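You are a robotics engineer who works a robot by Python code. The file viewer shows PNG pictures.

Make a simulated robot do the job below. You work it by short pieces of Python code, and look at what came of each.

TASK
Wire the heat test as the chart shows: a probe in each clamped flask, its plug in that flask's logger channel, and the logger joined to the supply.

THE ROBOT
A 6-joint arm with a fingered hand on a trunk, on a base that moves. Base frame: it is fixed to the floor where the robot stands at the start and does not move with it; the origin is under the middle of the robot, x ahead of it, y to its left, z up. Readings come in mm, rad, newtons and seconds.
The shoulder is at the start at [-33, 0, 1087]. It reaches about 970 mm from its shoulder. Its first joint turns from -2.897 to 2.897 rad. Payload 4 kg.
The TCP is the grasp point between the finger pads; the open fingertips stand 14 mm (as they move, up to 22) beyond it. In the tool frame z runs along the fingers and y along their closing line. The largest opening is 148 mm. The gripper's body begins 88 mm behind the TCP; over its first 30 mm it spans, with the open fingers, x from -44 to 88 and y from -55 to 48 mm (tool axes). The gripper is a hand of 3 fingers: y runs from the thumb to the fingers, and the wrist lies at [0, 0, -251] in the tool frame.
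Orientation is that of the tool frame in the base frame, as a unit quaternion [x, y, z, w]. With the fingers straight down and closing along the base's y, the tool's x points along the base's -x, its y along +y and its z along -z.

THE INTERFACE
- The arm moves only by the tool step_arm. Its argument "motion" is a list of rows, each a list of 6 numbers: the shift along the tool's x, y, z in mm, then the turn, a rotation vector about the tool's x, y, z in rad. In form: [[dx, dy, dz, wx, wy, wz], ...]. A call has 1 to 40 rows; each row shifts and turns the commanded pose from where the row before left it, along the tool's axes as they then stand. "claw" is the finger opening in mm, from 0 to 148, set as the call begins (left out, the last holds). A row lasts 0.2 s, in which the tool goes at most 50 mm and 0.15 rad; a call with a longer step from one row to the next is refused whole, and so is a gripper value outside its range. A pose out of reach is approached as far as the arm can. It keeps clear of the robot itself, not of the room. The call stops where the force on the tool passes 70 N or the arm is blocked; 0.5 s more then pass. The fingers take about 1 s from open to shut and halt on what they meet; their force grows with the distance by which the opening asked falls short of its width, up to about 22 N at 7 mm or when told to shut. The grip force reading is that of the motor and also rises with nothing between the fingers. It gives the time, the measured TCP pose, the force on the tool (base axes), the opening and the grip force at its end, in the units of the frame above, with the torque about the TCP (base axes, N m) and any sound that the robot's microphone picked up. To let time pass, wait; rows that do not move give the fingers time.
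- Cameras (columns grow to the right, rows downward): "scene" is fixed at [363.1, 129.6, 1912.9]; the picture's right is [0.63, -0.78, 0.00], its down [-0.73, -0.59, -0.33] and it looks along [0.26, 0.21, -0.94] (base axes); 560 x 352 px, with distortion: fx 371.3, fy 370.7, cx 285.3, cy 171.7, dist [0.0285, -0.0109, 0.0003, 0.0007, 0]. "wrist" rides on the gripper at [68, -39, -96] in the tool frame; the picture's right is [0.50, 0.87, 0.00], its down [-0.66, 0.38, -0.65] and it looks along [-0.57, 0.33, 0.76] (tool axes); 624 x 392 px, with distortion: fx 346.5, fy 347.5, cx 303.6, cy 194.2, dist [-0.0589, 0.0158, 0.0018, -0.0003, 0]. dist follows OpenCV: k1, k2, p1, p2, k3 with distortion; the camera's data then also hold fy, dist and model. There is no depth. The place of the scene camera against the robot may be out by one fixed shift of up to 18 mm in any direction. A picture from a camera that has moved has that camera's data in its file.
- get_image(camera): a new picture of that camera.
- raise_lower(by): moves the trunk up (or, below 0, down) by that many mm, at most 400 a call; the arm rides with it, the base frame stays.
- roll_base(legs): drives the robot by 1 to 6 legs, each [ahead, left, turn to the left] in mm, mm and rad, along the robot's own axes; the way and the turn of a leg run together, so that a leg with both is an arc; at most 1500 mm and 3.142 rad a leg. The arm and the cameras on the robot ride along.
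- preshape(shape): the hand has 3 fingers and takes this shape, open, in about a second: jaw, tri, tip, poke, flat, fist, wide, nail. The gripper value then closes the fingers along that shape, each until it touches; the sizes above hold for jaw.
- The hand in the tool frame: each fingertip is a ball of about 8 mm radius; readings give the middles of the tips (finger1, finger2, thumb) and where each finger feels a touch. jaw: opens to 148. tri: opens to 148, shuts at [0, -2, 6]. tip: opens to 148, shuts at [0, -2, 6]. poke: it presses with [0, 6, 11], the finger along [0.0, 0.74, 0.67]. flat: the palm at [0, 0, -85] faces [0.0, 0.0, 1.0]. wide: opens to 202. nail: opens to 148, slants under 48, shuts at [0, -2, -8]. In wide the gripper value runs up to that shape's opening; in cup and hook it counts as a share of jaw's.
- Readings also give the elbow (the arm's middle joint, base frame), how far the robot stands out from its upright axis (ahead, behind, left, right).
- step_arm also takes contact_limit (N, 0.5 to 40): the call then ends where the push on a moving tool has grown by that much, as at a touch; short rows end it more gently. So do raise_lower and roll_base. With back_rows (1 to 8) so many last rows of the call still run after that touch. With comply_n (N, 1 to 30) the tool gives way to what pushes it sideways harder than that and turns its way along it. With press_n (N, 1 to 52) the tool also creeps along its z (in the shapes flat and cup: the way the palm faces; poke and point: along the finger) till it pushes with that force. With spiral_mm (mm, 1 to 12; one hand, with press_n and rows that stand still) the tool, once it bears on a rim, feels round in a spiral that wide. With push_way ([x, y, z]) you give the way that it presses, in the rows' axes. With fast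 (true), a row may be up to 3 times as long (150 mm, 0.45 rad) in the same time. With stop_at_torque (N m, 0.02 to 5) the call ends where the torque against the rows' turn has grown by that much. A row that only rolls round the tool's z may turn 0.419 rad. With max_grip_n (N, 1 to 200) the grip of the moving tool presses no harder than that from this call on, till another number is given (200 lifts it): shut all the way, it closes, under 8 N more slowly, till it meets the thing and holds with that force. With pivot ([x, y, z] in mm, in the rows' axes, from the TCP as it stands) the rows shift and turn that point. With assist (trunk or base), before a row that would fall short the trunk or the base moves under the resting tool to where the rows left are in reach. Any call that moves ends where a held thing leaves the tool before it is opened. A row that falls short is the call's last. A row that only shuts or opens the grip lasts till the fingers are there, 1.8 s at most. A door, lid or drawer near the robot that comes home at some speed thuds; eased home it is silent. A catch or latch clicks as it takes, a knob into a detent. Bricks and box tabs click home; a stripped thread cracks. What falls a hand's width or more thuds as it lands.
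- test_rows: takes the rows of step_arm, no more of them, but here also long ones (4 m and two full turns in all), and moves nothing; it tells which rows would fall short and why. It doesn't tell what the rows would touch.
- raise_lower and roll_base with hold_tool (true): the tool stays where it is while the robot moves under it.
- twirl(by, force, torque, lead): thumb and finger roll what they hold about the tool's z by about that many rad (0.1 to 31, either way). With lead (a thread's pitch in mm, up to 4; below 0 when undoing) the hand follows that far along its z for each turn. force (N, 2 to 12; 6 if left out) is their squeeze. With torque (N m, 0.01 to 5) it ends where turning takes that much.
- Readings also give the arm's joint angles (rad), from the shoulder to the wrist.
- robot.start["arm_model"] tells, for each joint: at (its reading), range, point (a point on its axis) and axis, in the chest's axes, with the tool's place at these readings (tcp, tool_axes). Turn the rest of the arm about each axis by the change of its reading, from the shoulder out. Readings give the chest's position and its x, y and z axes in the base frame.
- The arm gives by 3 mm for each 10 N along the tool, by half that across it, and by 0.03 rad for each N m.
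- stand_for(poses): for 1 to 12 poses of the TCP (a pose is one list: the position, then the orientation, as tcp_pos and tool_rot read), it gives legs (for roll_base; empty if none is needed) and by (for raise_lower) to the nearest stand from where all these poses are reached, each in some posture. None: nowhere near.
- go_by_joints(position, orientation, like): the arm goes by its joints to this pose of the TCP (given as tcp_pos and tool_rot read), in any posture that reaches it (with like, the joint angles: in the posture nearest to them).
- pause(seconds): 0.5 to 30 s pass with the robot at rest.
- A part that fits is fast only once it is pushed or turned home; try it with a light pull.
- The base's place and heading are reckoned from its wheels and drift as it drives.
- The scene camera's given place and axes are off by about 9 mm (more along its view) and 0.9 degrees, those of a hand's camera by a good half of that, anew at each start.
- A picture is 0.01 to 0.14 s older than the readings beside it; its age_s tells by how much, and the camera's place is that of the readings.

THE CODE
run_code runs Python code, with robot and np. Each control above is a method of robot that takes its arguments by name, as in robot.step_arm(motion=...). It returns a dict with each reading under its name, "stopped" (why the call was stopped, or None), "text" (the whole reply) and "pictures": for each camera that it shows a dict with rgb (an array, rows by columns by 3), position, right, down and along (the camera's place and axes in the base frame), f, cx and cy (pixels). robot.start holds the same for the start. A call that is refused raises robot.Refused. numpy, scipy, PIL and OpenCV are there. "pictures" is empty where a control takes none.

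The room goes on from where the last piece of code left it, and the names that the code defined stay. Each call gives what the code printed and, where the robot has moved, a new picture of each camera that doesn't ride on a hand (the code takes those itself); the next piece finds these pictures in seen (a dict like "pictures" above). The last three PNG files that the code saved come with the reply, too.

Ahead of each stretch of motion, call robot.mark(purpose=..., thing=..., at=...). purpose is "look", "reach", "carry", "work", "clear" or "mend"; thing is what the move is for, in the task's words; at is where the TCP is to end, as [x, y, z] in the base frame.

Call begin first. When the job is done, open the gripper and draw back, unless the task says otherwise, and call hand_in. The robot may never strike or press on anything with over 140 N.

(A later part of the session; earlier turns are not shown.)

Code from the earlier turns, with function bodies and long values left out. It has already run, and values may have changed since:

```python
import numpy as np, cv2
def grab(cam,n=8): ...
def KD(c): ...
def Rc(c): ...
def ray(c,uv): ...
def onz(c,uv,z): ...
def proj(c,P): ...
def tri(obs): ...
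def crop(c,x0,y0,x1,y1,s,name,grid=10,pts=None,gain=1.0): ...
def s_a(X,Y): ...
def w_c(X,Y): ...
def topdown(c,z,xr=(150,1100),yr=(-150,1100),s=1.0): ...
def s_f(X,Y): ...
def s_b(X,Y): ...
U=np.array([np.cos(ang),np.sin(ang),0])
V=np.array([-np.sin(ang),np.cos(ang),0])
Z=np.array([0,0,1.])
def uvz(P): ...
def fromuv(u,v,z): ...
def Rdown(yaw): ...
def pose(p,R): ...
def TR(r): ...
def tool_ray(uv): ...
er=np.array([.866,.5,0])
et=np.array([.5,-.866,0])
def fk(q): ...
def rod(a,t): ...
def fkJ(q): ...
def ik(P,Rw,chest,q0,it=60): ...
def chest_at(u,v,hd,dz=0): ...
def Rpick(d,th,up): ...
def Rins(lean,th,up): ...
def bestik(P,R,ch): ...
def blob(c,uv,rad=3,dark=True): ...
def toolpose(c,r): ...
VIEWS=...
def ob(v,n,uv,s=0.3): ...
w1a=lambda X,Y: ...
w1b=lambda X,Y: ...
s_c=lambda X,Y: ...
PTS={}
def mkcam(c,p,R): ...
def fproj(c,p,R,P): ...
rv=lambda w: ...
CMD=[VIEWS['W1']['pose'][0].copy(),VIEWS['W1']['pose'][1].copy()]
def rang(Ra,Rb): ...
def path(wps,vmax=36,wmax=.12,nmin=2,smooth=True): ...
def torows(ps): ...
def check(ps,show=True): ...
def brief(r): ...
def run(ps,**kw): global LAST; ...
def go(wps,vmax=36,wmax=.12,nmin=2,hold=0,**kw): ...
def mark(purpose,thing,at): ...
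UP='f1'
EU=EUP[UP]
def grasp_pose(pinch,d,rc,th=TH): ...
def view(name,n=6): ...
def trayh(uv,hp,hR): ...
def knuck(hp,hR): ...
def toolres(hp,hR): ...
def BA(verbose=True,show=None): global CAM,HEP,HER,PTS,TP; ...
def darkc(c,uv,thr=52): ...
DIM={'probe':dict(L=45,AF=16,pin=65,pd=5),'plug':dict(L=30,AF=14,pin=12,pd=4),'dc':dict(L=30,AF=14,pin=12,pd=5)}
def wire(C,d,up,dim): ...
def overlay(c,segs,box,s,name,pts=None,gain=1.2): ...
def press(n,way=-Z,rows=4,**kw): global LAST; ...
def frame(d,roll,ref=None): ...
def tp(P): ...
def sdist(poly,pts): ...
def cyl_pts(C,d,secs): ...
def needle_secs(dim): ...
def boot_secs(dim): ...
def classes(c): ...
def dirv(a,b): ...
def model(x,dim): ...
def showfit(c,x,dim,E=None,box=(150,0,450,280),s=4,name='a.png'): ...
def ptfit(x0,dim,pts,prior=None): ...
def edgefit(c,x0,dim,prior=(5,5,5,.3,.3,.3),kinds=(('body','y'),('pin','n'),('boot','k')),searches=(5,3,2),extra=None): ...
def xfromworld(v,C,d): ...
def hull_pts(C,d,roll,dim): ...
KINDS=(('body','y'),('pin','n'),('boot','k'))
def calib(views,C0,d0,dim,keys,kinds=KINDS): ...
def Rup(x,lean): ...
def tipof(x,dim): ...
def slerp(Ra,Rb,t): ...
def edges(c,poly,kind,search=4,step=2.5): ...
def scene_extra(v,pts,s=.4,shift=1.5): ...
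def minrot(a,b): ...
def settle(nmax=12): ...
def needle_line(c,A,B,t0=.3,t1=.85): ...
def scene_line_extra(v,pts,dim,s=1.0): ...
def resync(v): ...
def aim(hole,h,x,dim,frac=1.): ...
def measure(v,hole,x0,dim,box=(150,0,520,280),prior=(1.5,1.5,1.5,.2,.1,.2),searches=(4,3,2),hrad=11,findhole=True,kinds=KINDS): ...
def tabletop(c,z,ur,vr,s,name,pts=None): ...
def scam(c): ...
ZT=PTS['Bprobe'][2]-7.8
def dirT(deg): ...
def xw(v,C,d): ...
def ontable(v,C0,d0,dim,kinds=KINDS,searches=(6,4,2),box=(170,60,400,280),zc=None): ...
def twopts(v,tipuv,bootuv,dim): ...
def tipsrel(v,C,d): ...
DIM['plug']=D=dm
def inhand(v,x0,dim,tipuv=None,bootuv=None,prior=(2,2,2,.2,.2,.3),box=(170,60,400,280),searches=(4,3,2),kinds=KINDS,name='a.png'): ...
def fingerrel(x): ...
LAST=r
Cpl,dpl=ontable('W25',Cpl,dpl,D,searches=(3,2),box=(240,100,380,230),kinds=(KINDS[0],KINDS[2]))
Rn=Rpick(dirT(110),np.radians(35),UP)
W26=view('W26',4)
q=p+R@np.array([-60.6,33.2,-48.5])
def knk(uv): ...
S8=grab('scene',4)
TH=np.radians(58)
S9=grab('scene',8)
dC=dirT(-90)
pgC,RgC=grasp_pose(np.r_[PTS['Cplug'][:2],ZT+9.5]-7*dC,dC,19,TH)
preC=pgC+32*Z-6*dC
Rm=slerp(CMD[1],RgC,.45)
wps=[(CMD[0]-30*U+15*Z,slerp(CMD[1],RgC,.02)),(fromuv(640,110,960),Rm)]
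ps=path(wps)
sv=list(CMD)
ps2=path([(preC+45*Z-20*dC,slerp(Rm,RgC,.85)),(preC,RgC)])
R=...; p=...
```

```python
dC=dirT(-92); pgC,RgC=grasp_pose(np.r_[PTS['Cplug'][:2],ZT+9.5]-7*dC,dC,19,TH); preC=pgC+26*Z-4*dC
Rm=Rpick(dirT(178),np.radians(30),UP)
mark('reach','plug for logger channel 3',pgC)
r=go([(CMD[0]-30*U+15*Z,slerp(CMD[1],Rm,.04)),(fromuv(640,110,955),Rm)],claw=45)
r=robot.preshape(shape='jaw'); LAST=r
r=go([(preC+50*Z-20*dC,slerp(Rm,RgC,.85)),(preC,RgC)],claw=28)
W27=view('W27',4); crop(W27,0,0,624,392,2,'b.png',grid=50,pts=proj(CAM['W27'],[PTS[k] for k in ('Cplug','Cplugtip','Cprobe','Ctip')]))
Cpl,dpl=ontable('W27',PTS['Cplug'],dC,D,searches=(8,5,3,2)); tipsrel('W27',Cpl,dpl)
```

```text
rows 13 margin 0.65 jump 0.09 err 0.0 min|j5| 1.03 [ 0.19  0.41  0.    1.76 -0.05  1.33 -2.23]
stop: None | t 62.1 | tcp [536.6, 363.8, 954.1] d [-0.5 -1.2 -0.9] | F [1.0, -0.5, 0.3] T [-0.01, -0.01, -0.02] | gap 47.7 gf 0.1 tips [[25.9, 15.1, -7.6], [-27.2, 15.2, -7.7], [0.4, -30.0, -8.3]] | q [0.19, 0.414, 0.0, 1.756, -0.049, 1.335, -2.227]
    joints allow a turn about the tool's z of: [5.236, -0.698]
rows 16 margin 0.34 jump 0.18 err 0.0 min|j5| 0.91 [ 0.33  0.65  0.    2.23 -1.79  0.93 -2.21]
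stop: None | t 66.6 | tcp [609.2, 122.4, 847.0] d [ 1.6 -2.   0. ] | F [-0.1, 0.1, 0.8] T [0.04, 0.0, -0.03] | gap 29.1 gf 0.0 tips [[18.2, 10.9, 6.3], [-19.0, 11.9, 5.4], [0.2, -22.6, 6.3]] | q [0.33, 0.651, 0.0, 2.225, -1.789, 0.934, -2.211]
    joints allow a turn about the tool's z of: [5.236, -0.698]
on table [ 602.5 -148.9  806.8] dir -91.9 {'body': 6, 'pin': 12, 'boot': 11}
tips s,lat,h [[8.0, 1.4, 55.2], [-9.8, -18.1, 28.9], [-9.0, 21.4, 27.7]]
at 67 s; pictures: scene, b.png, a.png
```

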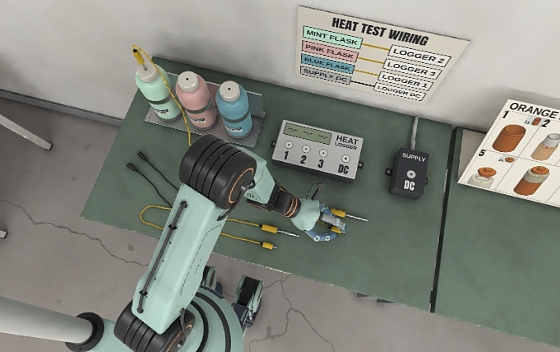

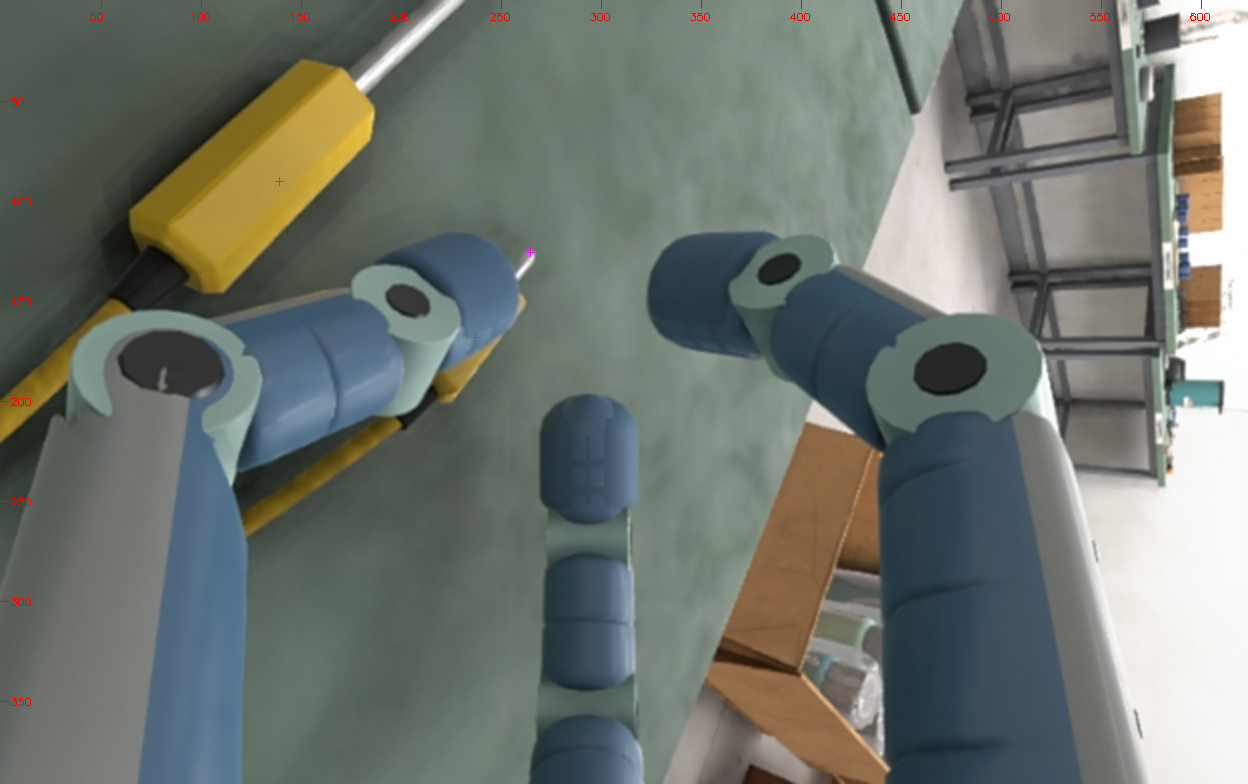

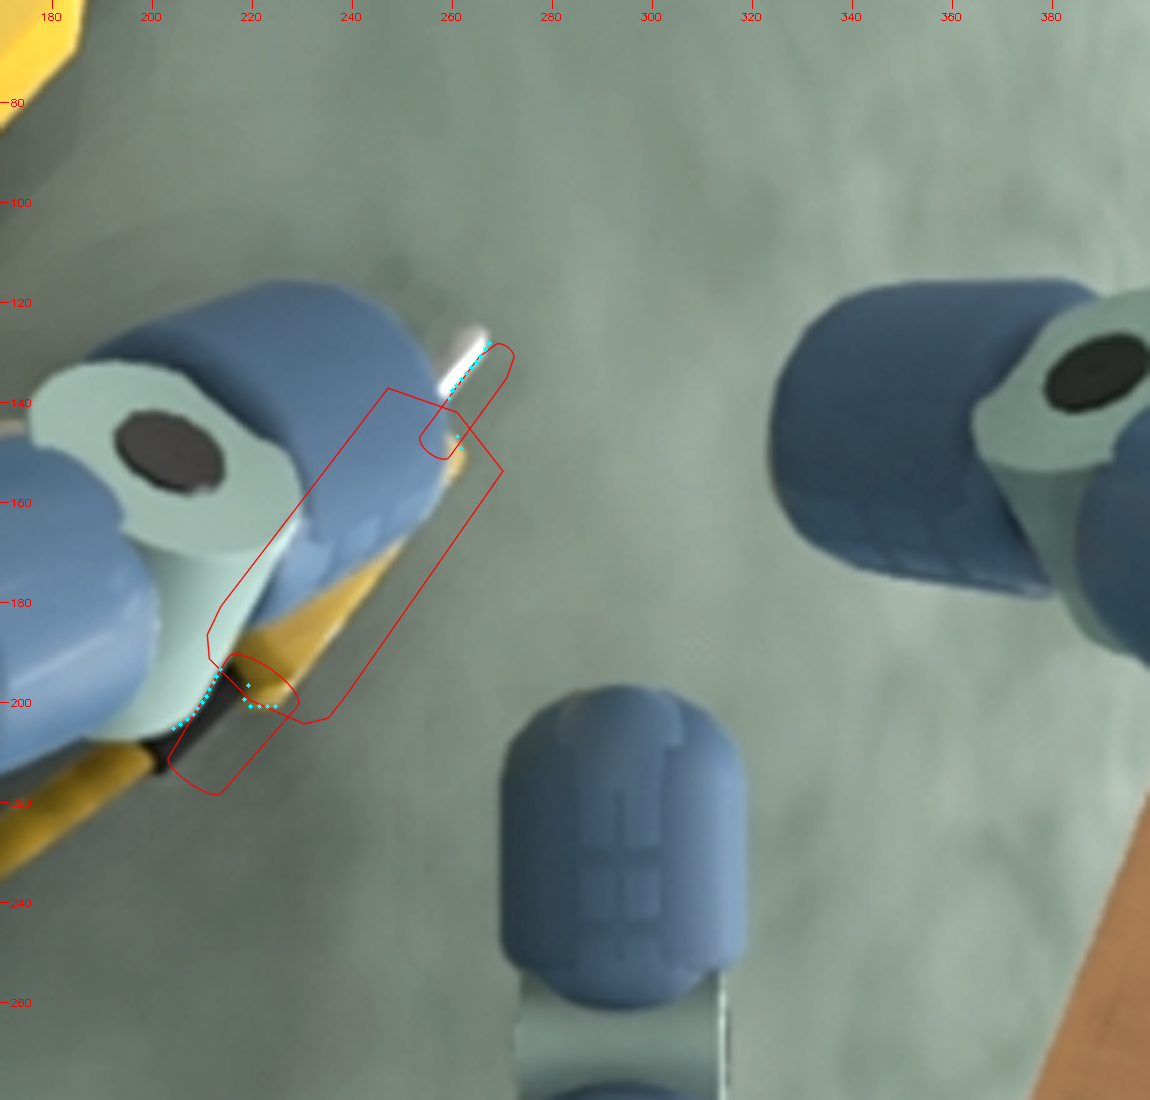

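```python
Cpl,dpl=twopts('W27',(266,125.5),(198,210),D); print(uvz(Cpl),np.degrees(np.arctan2(dpl@V,dpl@U)))
Cpr,dpr=ontable('W27',PTS['Cprobe']+3*U,dirT(-90),DIM['probe'],searches=(8,5,3,2),box=(20,0,260,180))
resync('W27')
pgC,RgC=grasp_pose(np.r_[Cpl[:2],ZT+9.5]-7*dpl,dpl,22,TH)
r=go([(pgC+6*Z,RgC)],vmax=10)
W28=view('W28',4); Cpl,dpl=ontable('W28',Cpl,dpl,D,searches=(5,3,2)); tipsrel('W28',Cpl,dpl)
```

```text
len 53.7 52.60784736452909
[ 606.74053069 -147.98051804  806.7528838 ] -93.86302807508031
on table [ 658.5 -139.3  808.1] dir -90.7 {'body': 137, 'pin': 72, 'boot': 24}
rows 2 margin 0.36 jump 0.03 err 0.0 min|j5| 0.94 [ 0.33  0.71  0.    2.18 -1.77  0.94 -2.2 ]
stop: None | t 67.4 | tcp [609.7, 123.3, 828.7] d [-1.7  1.   0.4] | F [0.3, -0.6, 0.2] T [0.0, 0.02, -0.01] | gap 29.1 gf 0.0 tips [[18.2, 10.9, 6.3], [-19.0, 11.9, 5.4], [0.2, -22.6, 6.3]] | q [0.323, 0.71, 0.0, 2.183, -1.77, 0.941, -2.192]
    joints allow a turn about the tool's z of: [5.061, -0.698]
on table [ 606.6 -146.2  806.8] dir -94.2 {'body': 74, 'pin': 25, 'boot': 2}
tips s,lat,h [[10.9, -0.9, 35.7], [-6.5, -20.5, 9.3], [-6.5, 18.9, 8.3]]
at 67 s; pictures: scene, a.png
```

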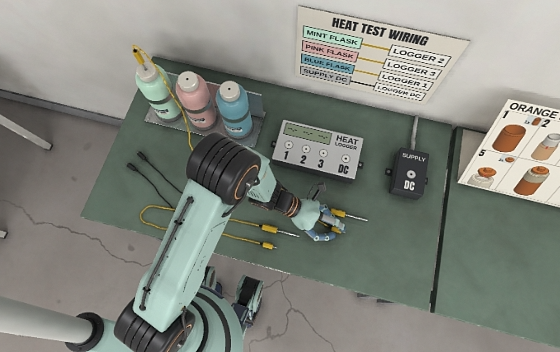

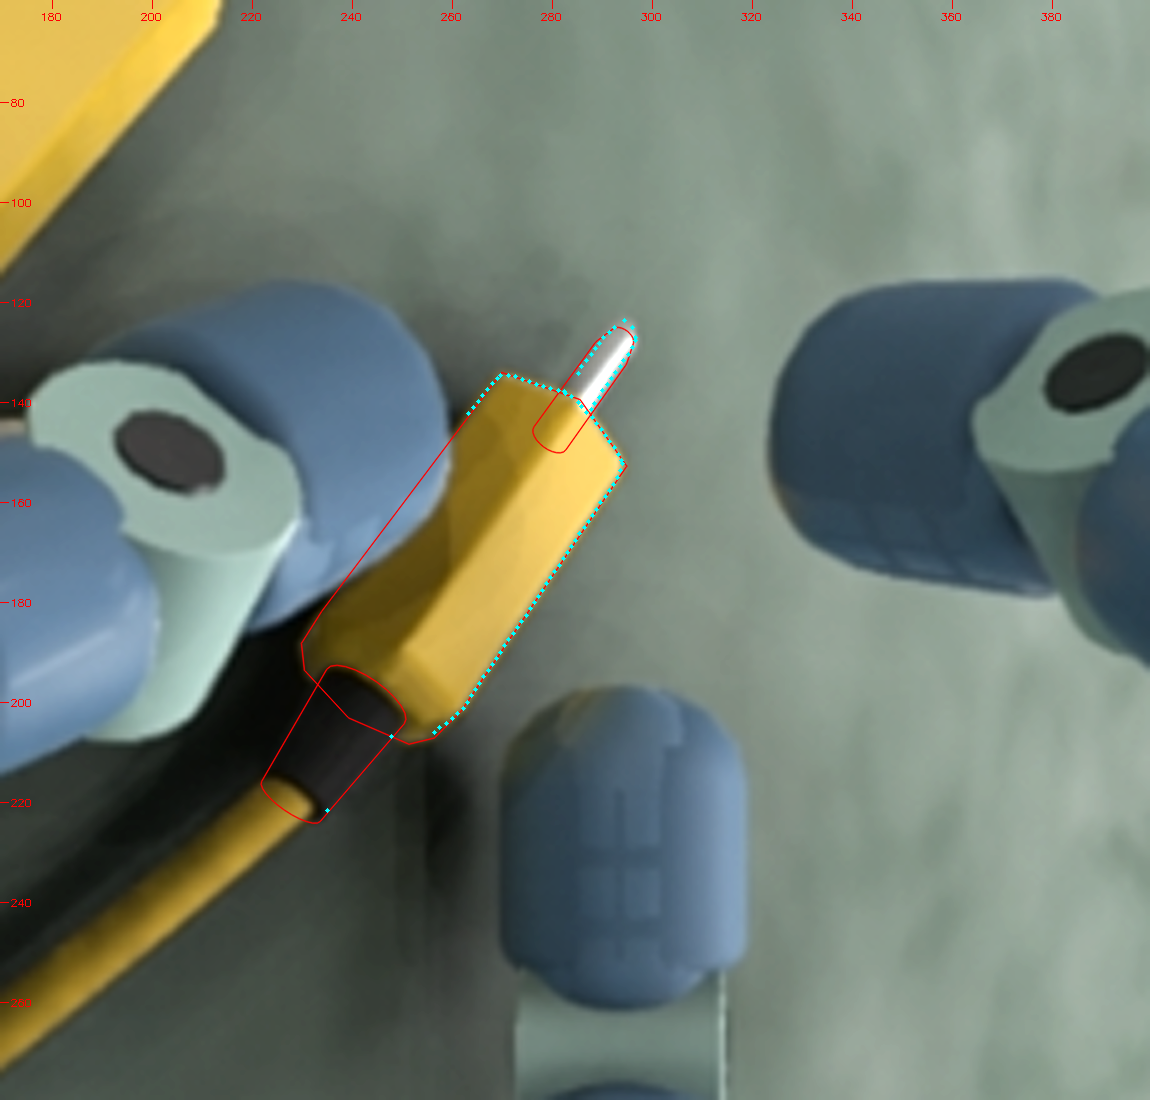

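```python
resync('W28'); lat=np.cross(Z,dpl); t=CMD[0]+.8*lat-2*dpl
r=go([(t-2*Z,None),(t-12*Z,None)],vmax=2.5,claw=21.5,contact_limit=5,max_grip_n=7.5)
W29=view('W29',4); Cpl,dpl=ontable('W29',Cpl,dpl,D,searches=(5,3,2)); tipsrel('W29',Cpl,dpl)
```

```text
rows 8 margin 0.39 jump 0.01 err 0.0 min|j5| 0.94 [ 0.32  0.75  0.    2.17 -1.77  0.95 -2.17]
stop: stopped in row 8: the force on the tool changed by as much as was asked; the commanded pose now lies on the row's line, as far along as the tool got | t 70.1 | tcp [611.6, 124.9, 819.1] d [0. 0. 0.] | F [-0.7, -1.0, 2.1] T [-0.01, 0.03, -0.01] | gap 22.3 gf 0.0 tips [[15.8, 9.1, 5.5], [-15.8, 9.6, 5.2], [-0.3, -18.2, 5.8]] | q [0.318, 0.735, 0.0, 2.171, -1.773, 0.944, -2.176]
    touch: [-, -, [-4.1, -18.5, 15.4]]
    joints allow a turn about the tool's z of: [5.061, -0.698]
    stopped in row 8: the force on the tool changed by as much as was asked; the commanded pose now lies on the row's line, as far along as the tool got
on table [ 607.3 -145.5  806.8] dir -105.2 {'body': 62, 'pin': 12, 'boot': 0}
tips s,lat,h [[7.4, 2.5, 24.9], [-3.7, -16.3, 2.1], [-9.8, 14.9, 1.3]]
at 70 s; pictures: scene, a.png
```

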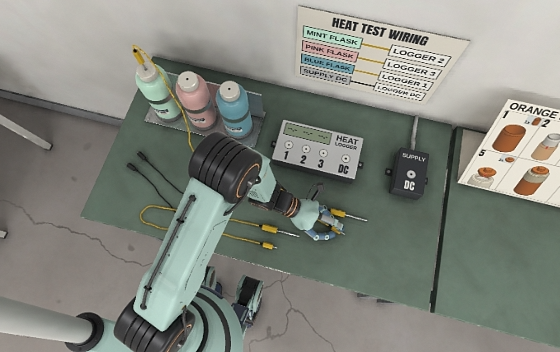

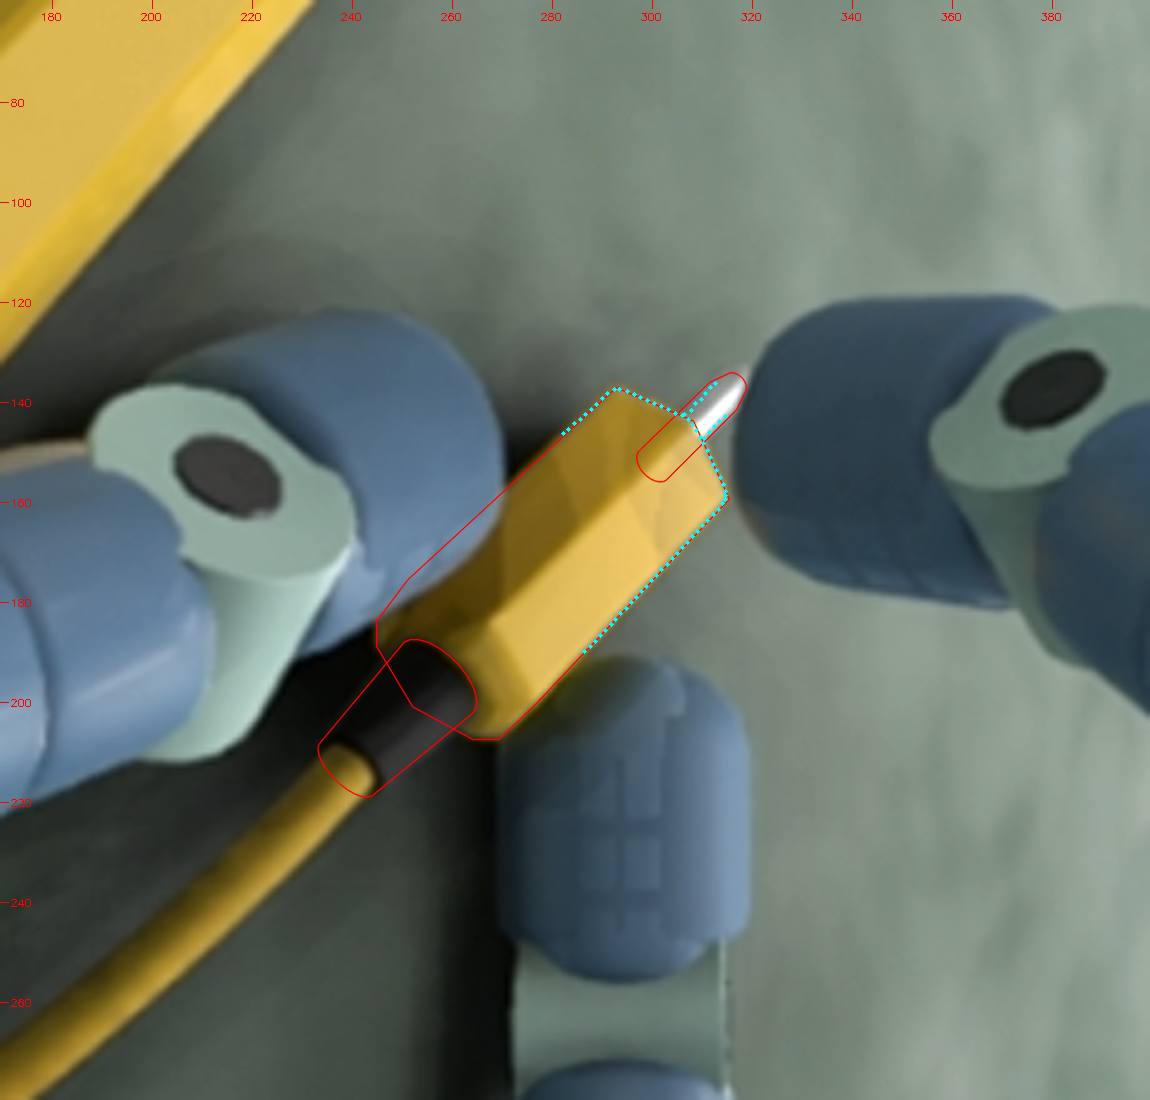

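```python
resync('W29')
pg_,Rg_=grasp_pose(np.r_[Cpl[:2],0]-7.5*dpl,dpl,18.2,TH); pg_[2]=CMD[0][2]
r=go([(pg_+.7*Z,Rg_),(pg_-1.8*Z,Rg_)],vmax=2,wmax=.1,hold=1)
W30=view('W30',3); Cpl,dpl=ontable('W30',Cpl,dpl,D,searches=(4,3,2)); tipsrel('W30',Cpl,dpl)
```

```text
rows 6 margin 0.42 jump 0.11 err 0.0 min|j5| 0.94 [ 0.3   0.77  0.    2.03 -1.47  0.97 -2.32]
stop: None | t 71.8 | tcp [611.1, 126.7, 819.1] d [-0.7  0.1  1.8] | F [1.9, -0.9, 8.6] T [-0.03, -0.17, 0.02] | gap 21.3 gf 0.1 tips [[15.8, 9.1, 5.5], [-15.7, 11.2, 6.0], [0.5, -17.8, 5.8]] | q [0.298, 0.766, 0.0, 2.032, -1.473, 0.974, -2.316]
    touch: [-, [-23.5, 7.5, 10.8], [-5.5, -19.0, 15.2]]
    joints allow a turn about the tool's z of: [5.236, -0.698]
on table [ 606.6 -145.2  806.8] dir -105.2 {'body': 66, 'pin': 20, 'boot': 0}
tips s,lat,h [[5.8, 0.3, 24.6], [-7.7, -17.2, 2.0], [-8.0, 16.0, 1.8]]
at 72 s; pictures: scene, a.png
```

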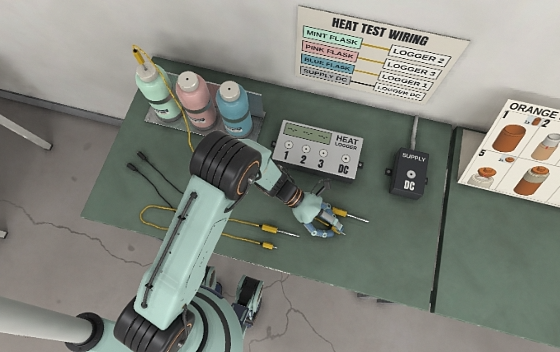

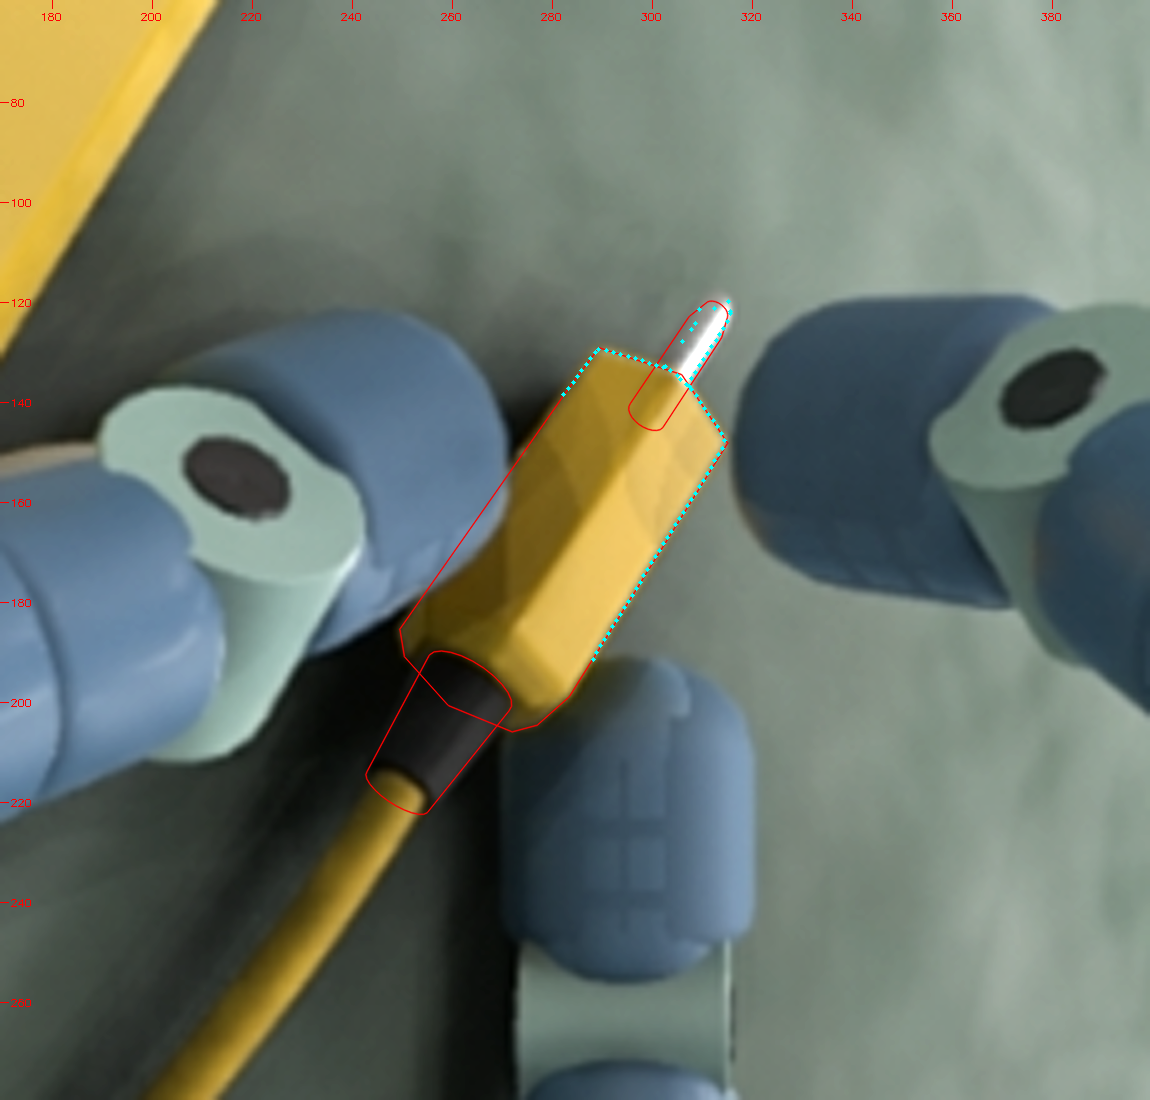

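```python
r=run([(CMD[0]-.4*Z,CMD[1])]*5,claw=0,max_grip_n=7.5)
settle(); W31=view('W31',4); tipsrel('W31',Cpl,dpl)
X=inhand('W31',xw('W31',Cpl,dpl),D,searches=(4,3,2),prior=(1,1,1,.1,.1,.2))
```

```text
stop: None | t 73.3 | tcp [611.9, 127.4, 817.1] d [0.1 0.8 0.2] | F [0.0, -1.0, 4.2] T [-0.02, -0.04, 0.0] | gap 11.0 gf 6.6 tips [[4.5, 1.8, 5.7], [-12.7, 8.7, 4.5], [-0.1, -13.9, 5.3]] | q [0.3, 0.768, 0.0, 2.03, -1.471, 0.97, -2.321]
    mean force: [0.72, 0.32, 5.77]
    touch: [[1.0, 0.0, 10.1], [-11.5, 3.8, 7.2], [-5.4, -9.7, 6.9]]
    joints allow a turn about the tool's z of: [5.236, -0.698]
tips s,lat,h [[-0.8, 1.2, 11.7], [-7.9, -13.3, 2.6], [-7.4, 12.6, 1.9]]
x [-3.8 -1.6 12.8] [55.7 -2.5 -1.7] sd [0.6 0.3 1. ] [0.9 0.7 3.2] {'body': 11, 'pin': 24, 'boot': 5} C [ 606.5 -145.8  807.1] d [-0.222 -0.974  0.04 ]
finger s,rad,ang [(-0.8, 11.5, 84), (-8.9, 13.3, 169), (-7.3, 12.9, 8)]
at 73 s; pictures: scene, a.png
```

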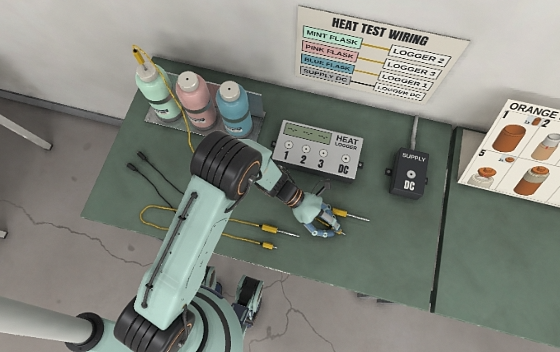

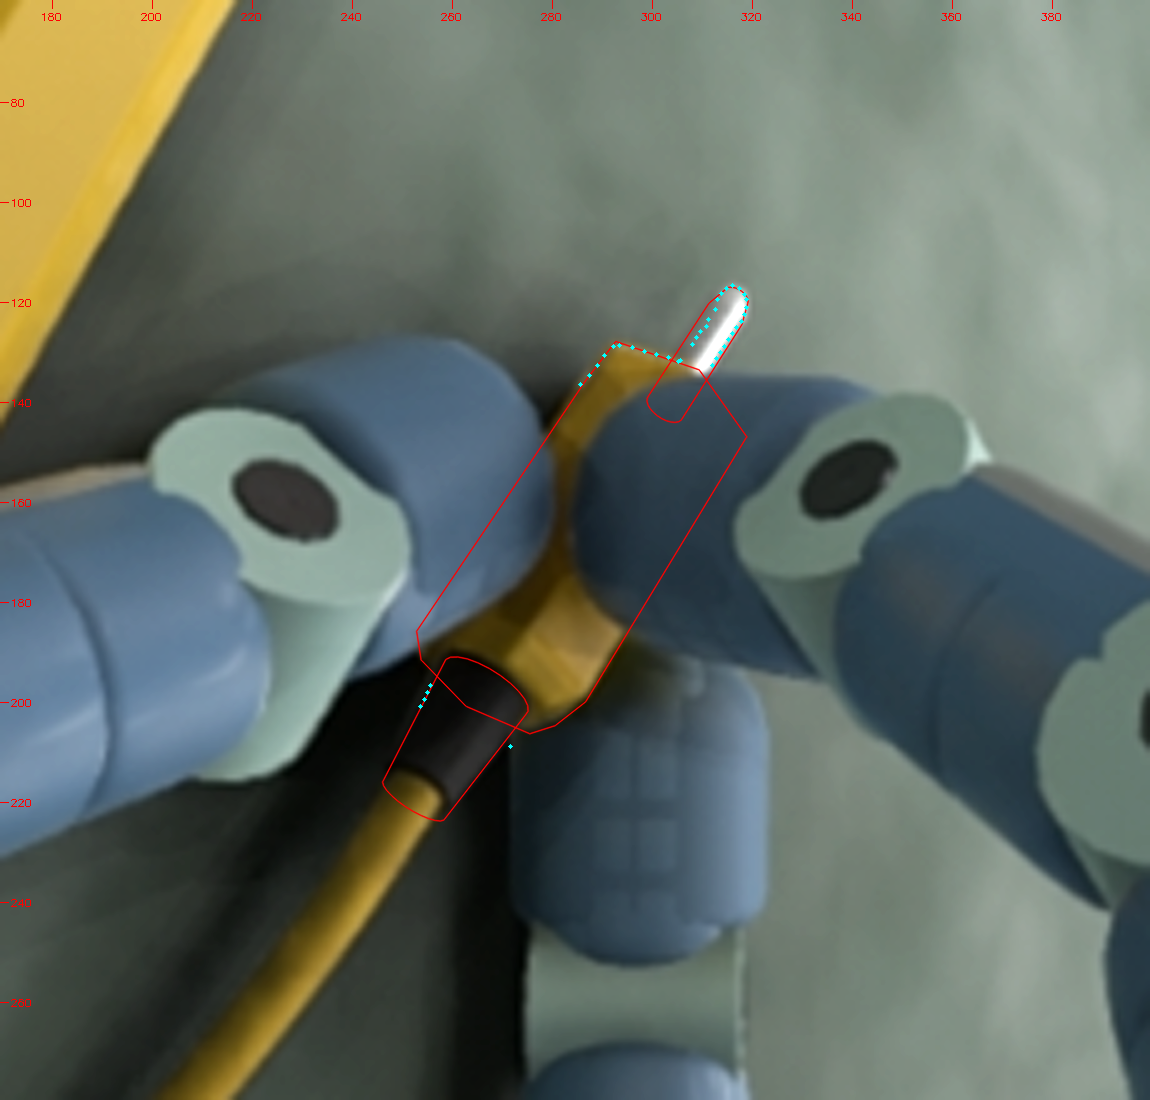

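```python
mark('carry','plug for logger channel 3',PTS['L3']+25*Z)
r=go([(CMD[0]+22*Z,None)],vmax=5,hold=2)
print(settle()); W32=view('W32',4)
crop(W32,170,60,400,280,5,'b.png',grid=20,gain=1.2)
x=inhand('W32',X,D,searches=(5,3,2))
```

```text
rows 7 margin 0.52 jump 0.01 err 0.0 min|j5| 0.97 [ 0.3   0.71  0.    2.05 -1.45  0.97 -2.36]
stop: stopped in row 6: the held thing left the tool; the commanded pose is now the measured one | t 74.9 | tcp [609.7, 128.2, 828.0] d [0. 0. 0.] | F [1.2, -0.4, -0.1] T [0.03, -0.02, -0.01] | gap 0.0 gf 3.8 tips [[5.0, 4.7, 7.4], [-7.3, 4.9, 6.8], [0.2, -8.2, 7.2]] | q [0.3, 0.738, 0.0, 2.044, -1.459, 0.972, -2.344]
    joints allow a turn about the tool's z of: [5.236, -0.524]
    stopped in row 6: the held thing left the tool; the commanded pose is now the measured one
1
x [-4.6  2.3 10.9] [50.1  3.5 -1.7] sd [ 2.3  4.7 14.3] [10.   7.6 17.2] {'body': 0, 'pin': 1, 'boot': 18} C [ 601.9 -143.   819.7] d [-0.32  -0.938  0.137]
finger s,rad,ang [(3.2, 10.0, 78), (-3.6, 4.3, 159), (-4.3, 11.3, 12)]
at 75 s; pictures: scene, b.png, a.png
```

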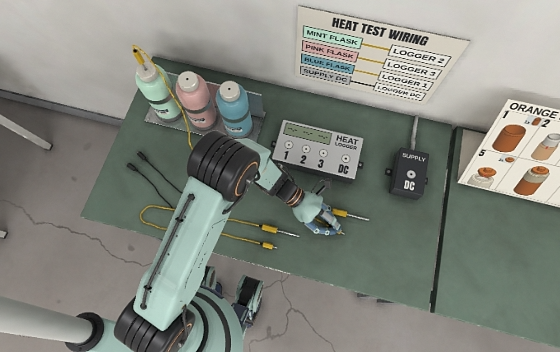

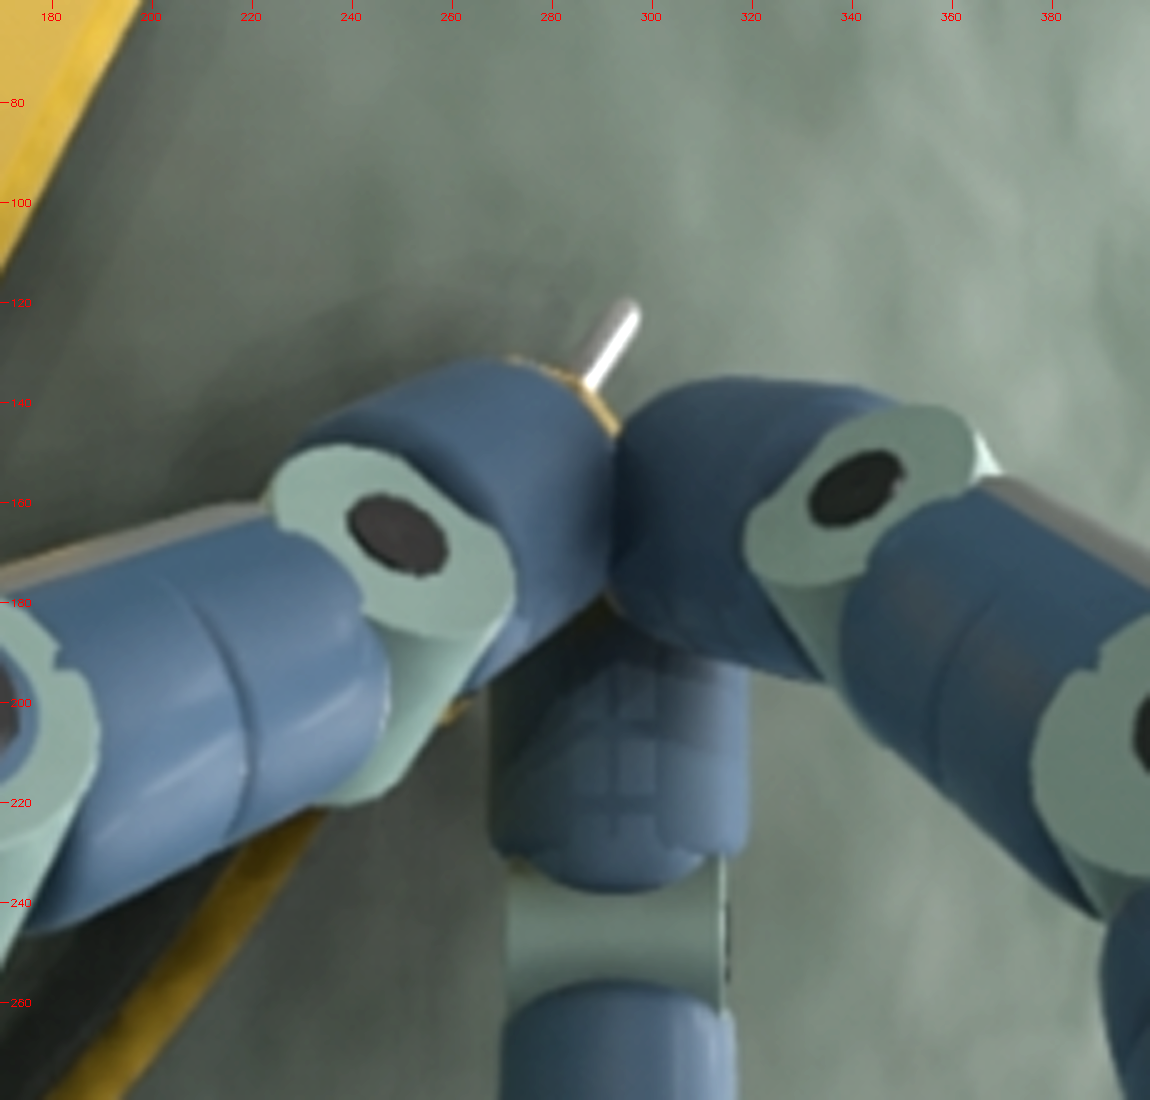

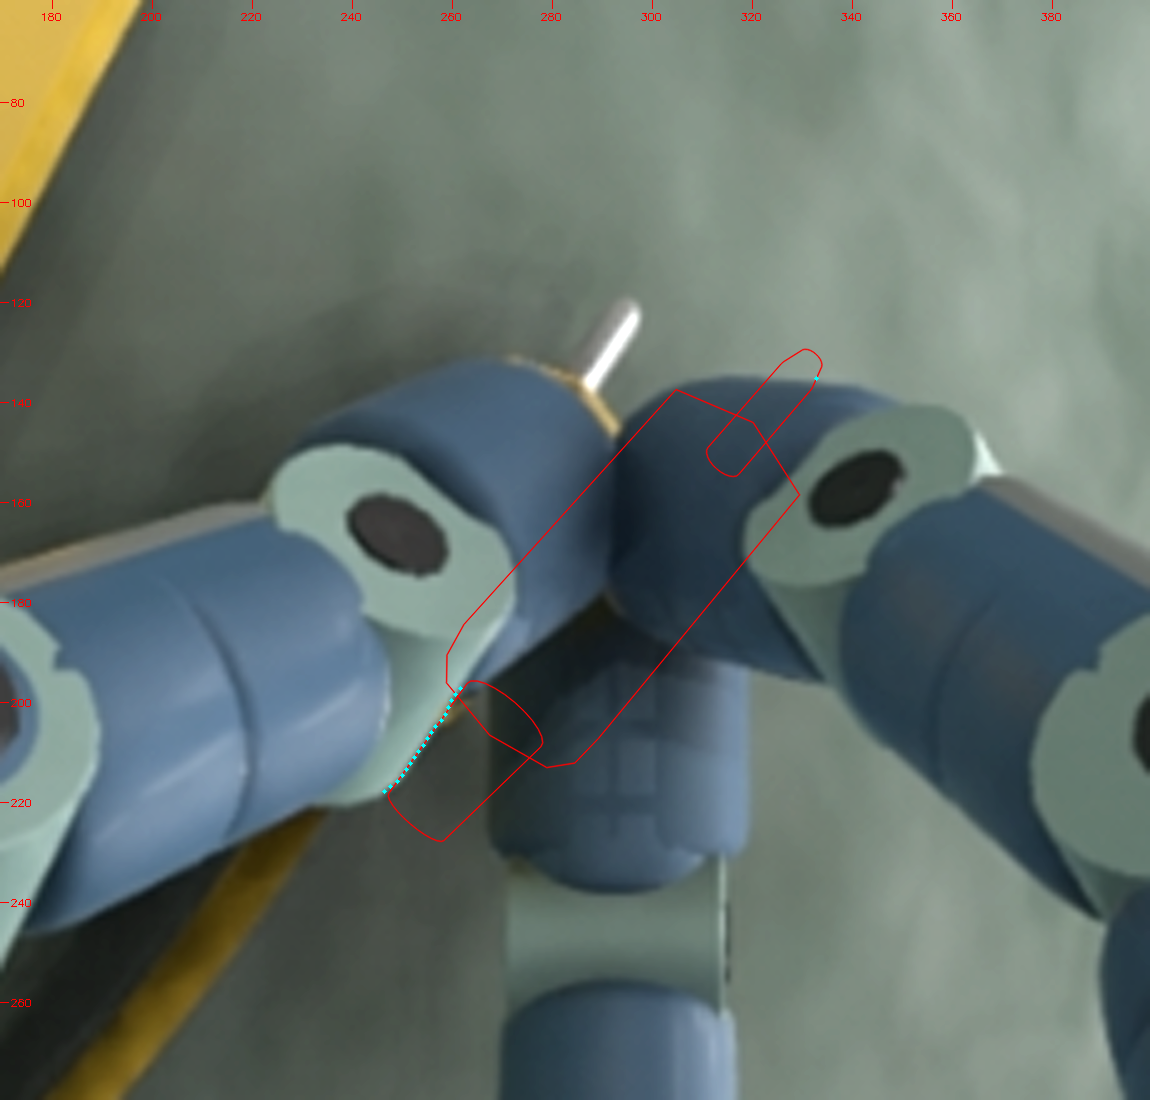

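```python
resync('W32'); TH=np.radians(60)
tipw=onz(CAM['W32'],(296,120),ZT+6.5); print(uvz(tipw),uvz(Cpl+dpl*(D['L']/2+D['pin'])))
mark('mend','plug for logger channel 3',Cpl-22*dpl)
pg_,Rg_=grasp_pose(np.r_[Cpl[:2],ZT+8.7]-(D['L']/2+8.5)*dpl,dpl,15,TH)
r=go([(pg_+7*Z,Rg_)],vmax=8,claw=14.5)
W33=view('W33',3); Cpl,dpl=ontable('W33',Cpl,dpl,D,searches=(5,3,2)); tipsrel('W33',Cpl,dpl)
```

```text
[ 599.799826   -172.54619708  806.7583661 ] [ 599.2999773  -171.95510114  806.7528838 ]
rows 3 margin 0.52 jump 0.02 err 0.0 min|j5| 0.99 [ 0.25  0.76  0.    2.03 -1.44  1.02 -2.31]
stop: None | t 75.9 | tcp [608.8, 141.9, 826.6] d [ 0.4 -1.1  1.1] | F [0.8, -0.5, 0.6] T [0.0, -0.04, 0.0] | gap 14.9 gf 0.0 tips [[13.1, 6.8, 6.0], [-13.0, 7.1, 6.4], [0.0, -14.5, 6.0]] | q [0.255, 0.757, 0.0, 2.035, -1.433, 1.014, -2.325]
    joints allow a turn about the tool's z of: [5.236, -0.698]
on table [ 605.9 -145.4  806.8] dir -103.9 {'body': 73, 'pin': 20, 'boot': 11}
tips s,lat,h [[-11.1, 1.2, 29.2], [-22.5, -12.0, 9.7], [-22.0, 13.2, 10.2]]
at 76 s; pictures: scene, a.png
```

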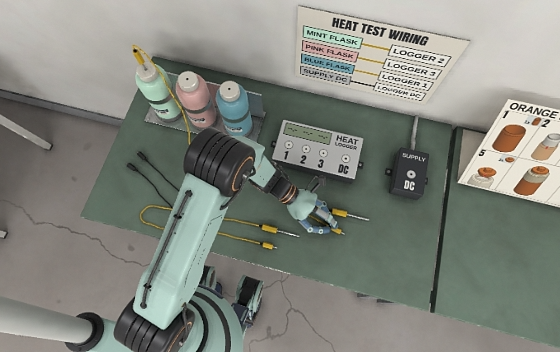

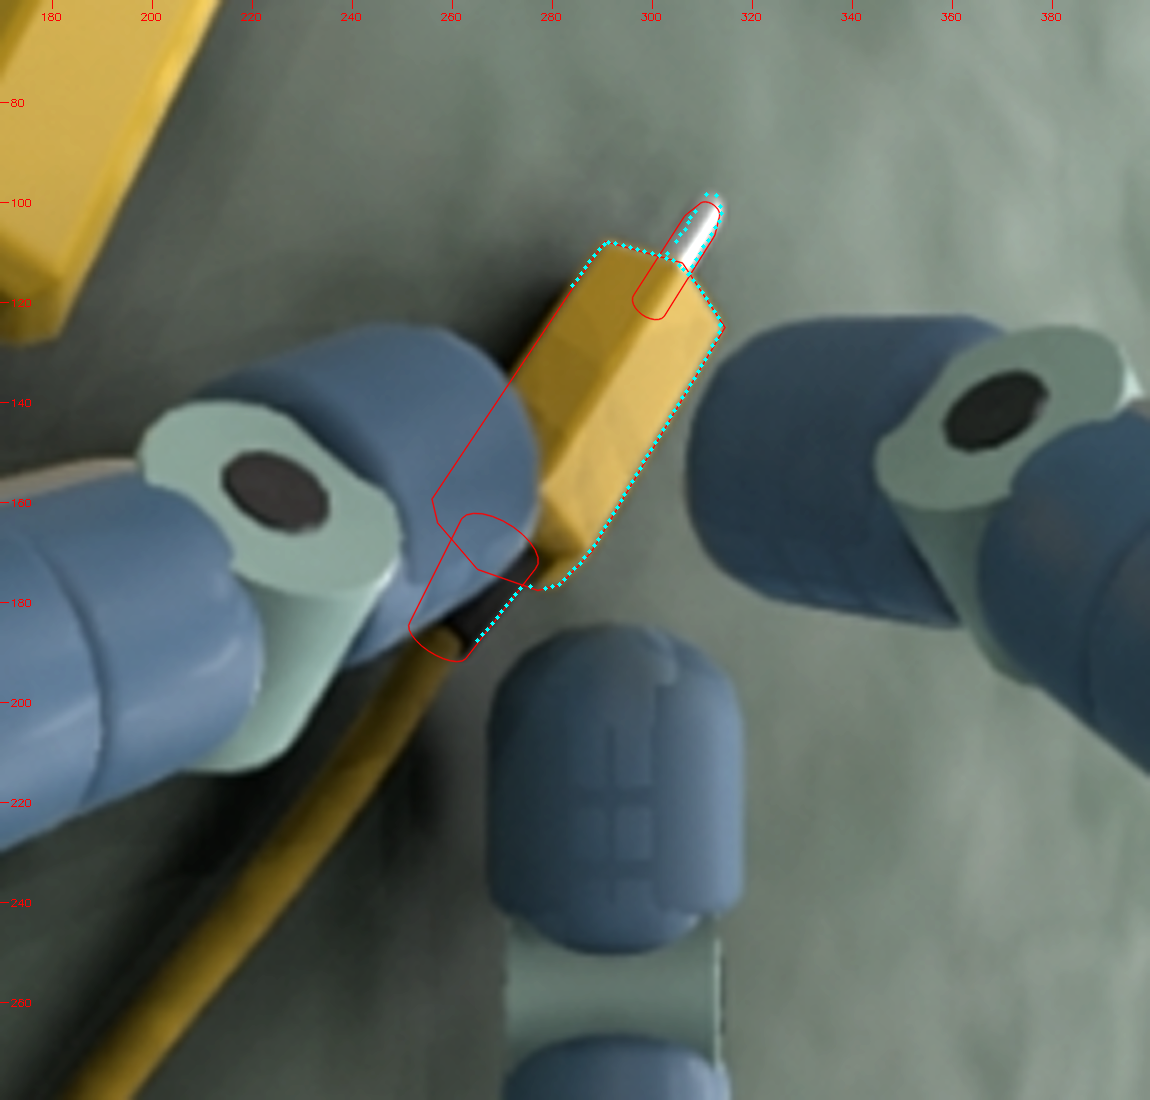

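```python
resync('W33'); lat=np.cross(Z,dpl); t=CMD[0]-.6*lat-1.2*dpl
r=go([(t-3*Z,None),(t-13*Z,None)],vmax=2.5,contact_limit=4)
r=run([(CMD[0]-1.2*Z,CMD[1]),(CMD[0]-2.*Z,CMD[1]),(CMD[0]-2.*Z,CMD[1])])
W34=view('W34',2); Cpl,dpl=ontable('W34',Cpl,dpl,D,searches=(4,3,2)); tipsrel('W34',Cpl,dpl)
import shutil; shutil.copy('a.png','b.png')
r=run([(CMD[0]-.5*Z,CMD[1])]*5,claw=0,max_grip_n=7.5)
settle(); W35=view('W35',4); tipsrel('W35',Cpl,dpl)
X=inhand('W35',xw('W35',Cpl,dpl),D,searches=(4,3,2),prior=(1,1,1,.1,.1,.2))
```

```text
rows 8 margin 0.53 jump 0.01 err 0.0 min|j5| 1.02 [ 0.25  0.8   0.    2.02 -1.45  1.02 -2.29]
stop: stopped in row 8: the force on the tool changed by as much as was asked; the commanded pose now lies on the row's line, as far along as the tool got | t 78.0 | tcp [608.3, 143.3, 818.3] d [0. 0. 0.] | F [-0.8, -0.1, 3.0] T [0.01, 0.02, -0.01] | gap 15.6 gf 0.1 tips [[12.9, 7.6, 5.6], [-11.7, 8.3, 5.5], [0.0, -14.3, 4.3]] | q [0.251, 0.78, 0.0, 2.026, -1.438, 1.012, -2.309]
    touch: [-, [-33.3, 11.9, -3.5], [-4.8, -16.2, 14.8]]
    joints allow a turn about the tool's z of: [5.236, -0.698]
    stopped in row 8: the force on the tool changed by as much as was asked; the commanded pose now lies on the row's line, as far along as the tool got
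stop: None | t 79.1 | tcp [607.3, 144.3, 816.2] d [-1.   1.  -0.1] | F [0.7, 1.2, 8.5] T [-0.01, -0.04, 0.0] | gap 13.9 gf 0.0 tips [[12.9, 7.6, 5.6], [-11.5, 7.9, 5.1], [-0.6, -13.7, 5.9]] | q [0.251, 0.782, 0.0, 2.025, -1.442, 1.014, -2.304]
    touch: [-, [-19.8, 6.2, 10.5], [-5.2, -15.5, 15.5]]
    joints allow a turn about the tool's z of: [5.236, -0.698]
on table [ 606.4 -144.   806.8] dir -104.1 {'body': 44, 'pin': 20, 'boot': 11}
tips s,lat,h [[-12.0, 0.1, 19.8], [-23.2, -12.2, 1.9], [-22.8, 12.0, 0.3]]
stop: None | t 80.5 | tcp [607.7, 143.9, 814.7] d [-0.6  0.6 -1.1] | F [0.2, 0.5, 3.4] T [-0.06, -0.07, -0.01] | gap 3.7 gf 4.7 tips [[5.4, 2.8, 4.9], [-7.8, 5.8, 5.4], [0.0, -8.6, 5.2]] | q [0.251, 0.787, 0.0, 2.025, -1.442, 1.014, -2.304]
    mean force: [0.42, 0.54, 4.25]
    touch: [[3.8, 2.5, 10.9], [-4.8, 0.8, 6.1], [-2.4, -3.9, 7.3]]
    joints allow a turn about the tool's z of: [5.236, -0.698]
tips s,lat,h [[-16.6, 0.6, 10.8], [-21.3, -8.5, 2.0], [-21.4, 7.9, 1.7]]
x [ 4.4  2.4 25.4] [57.  -1.5 -1.8] sd [0.6 0.5 1.4] [0.8 0.9 2.1] {'body': 25, 'pin': 22, 'boot': 0} C [ 606.4 -144.7  806.3] d [-0.238 -0.97   0.047]
finger s,rad,ang [(-16.6, 12.1, 88), (-21.9, 9.2, 159), (-21.9, 8.5, 23)]
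at 80 s; pictures: scene, b.png, a.png
```

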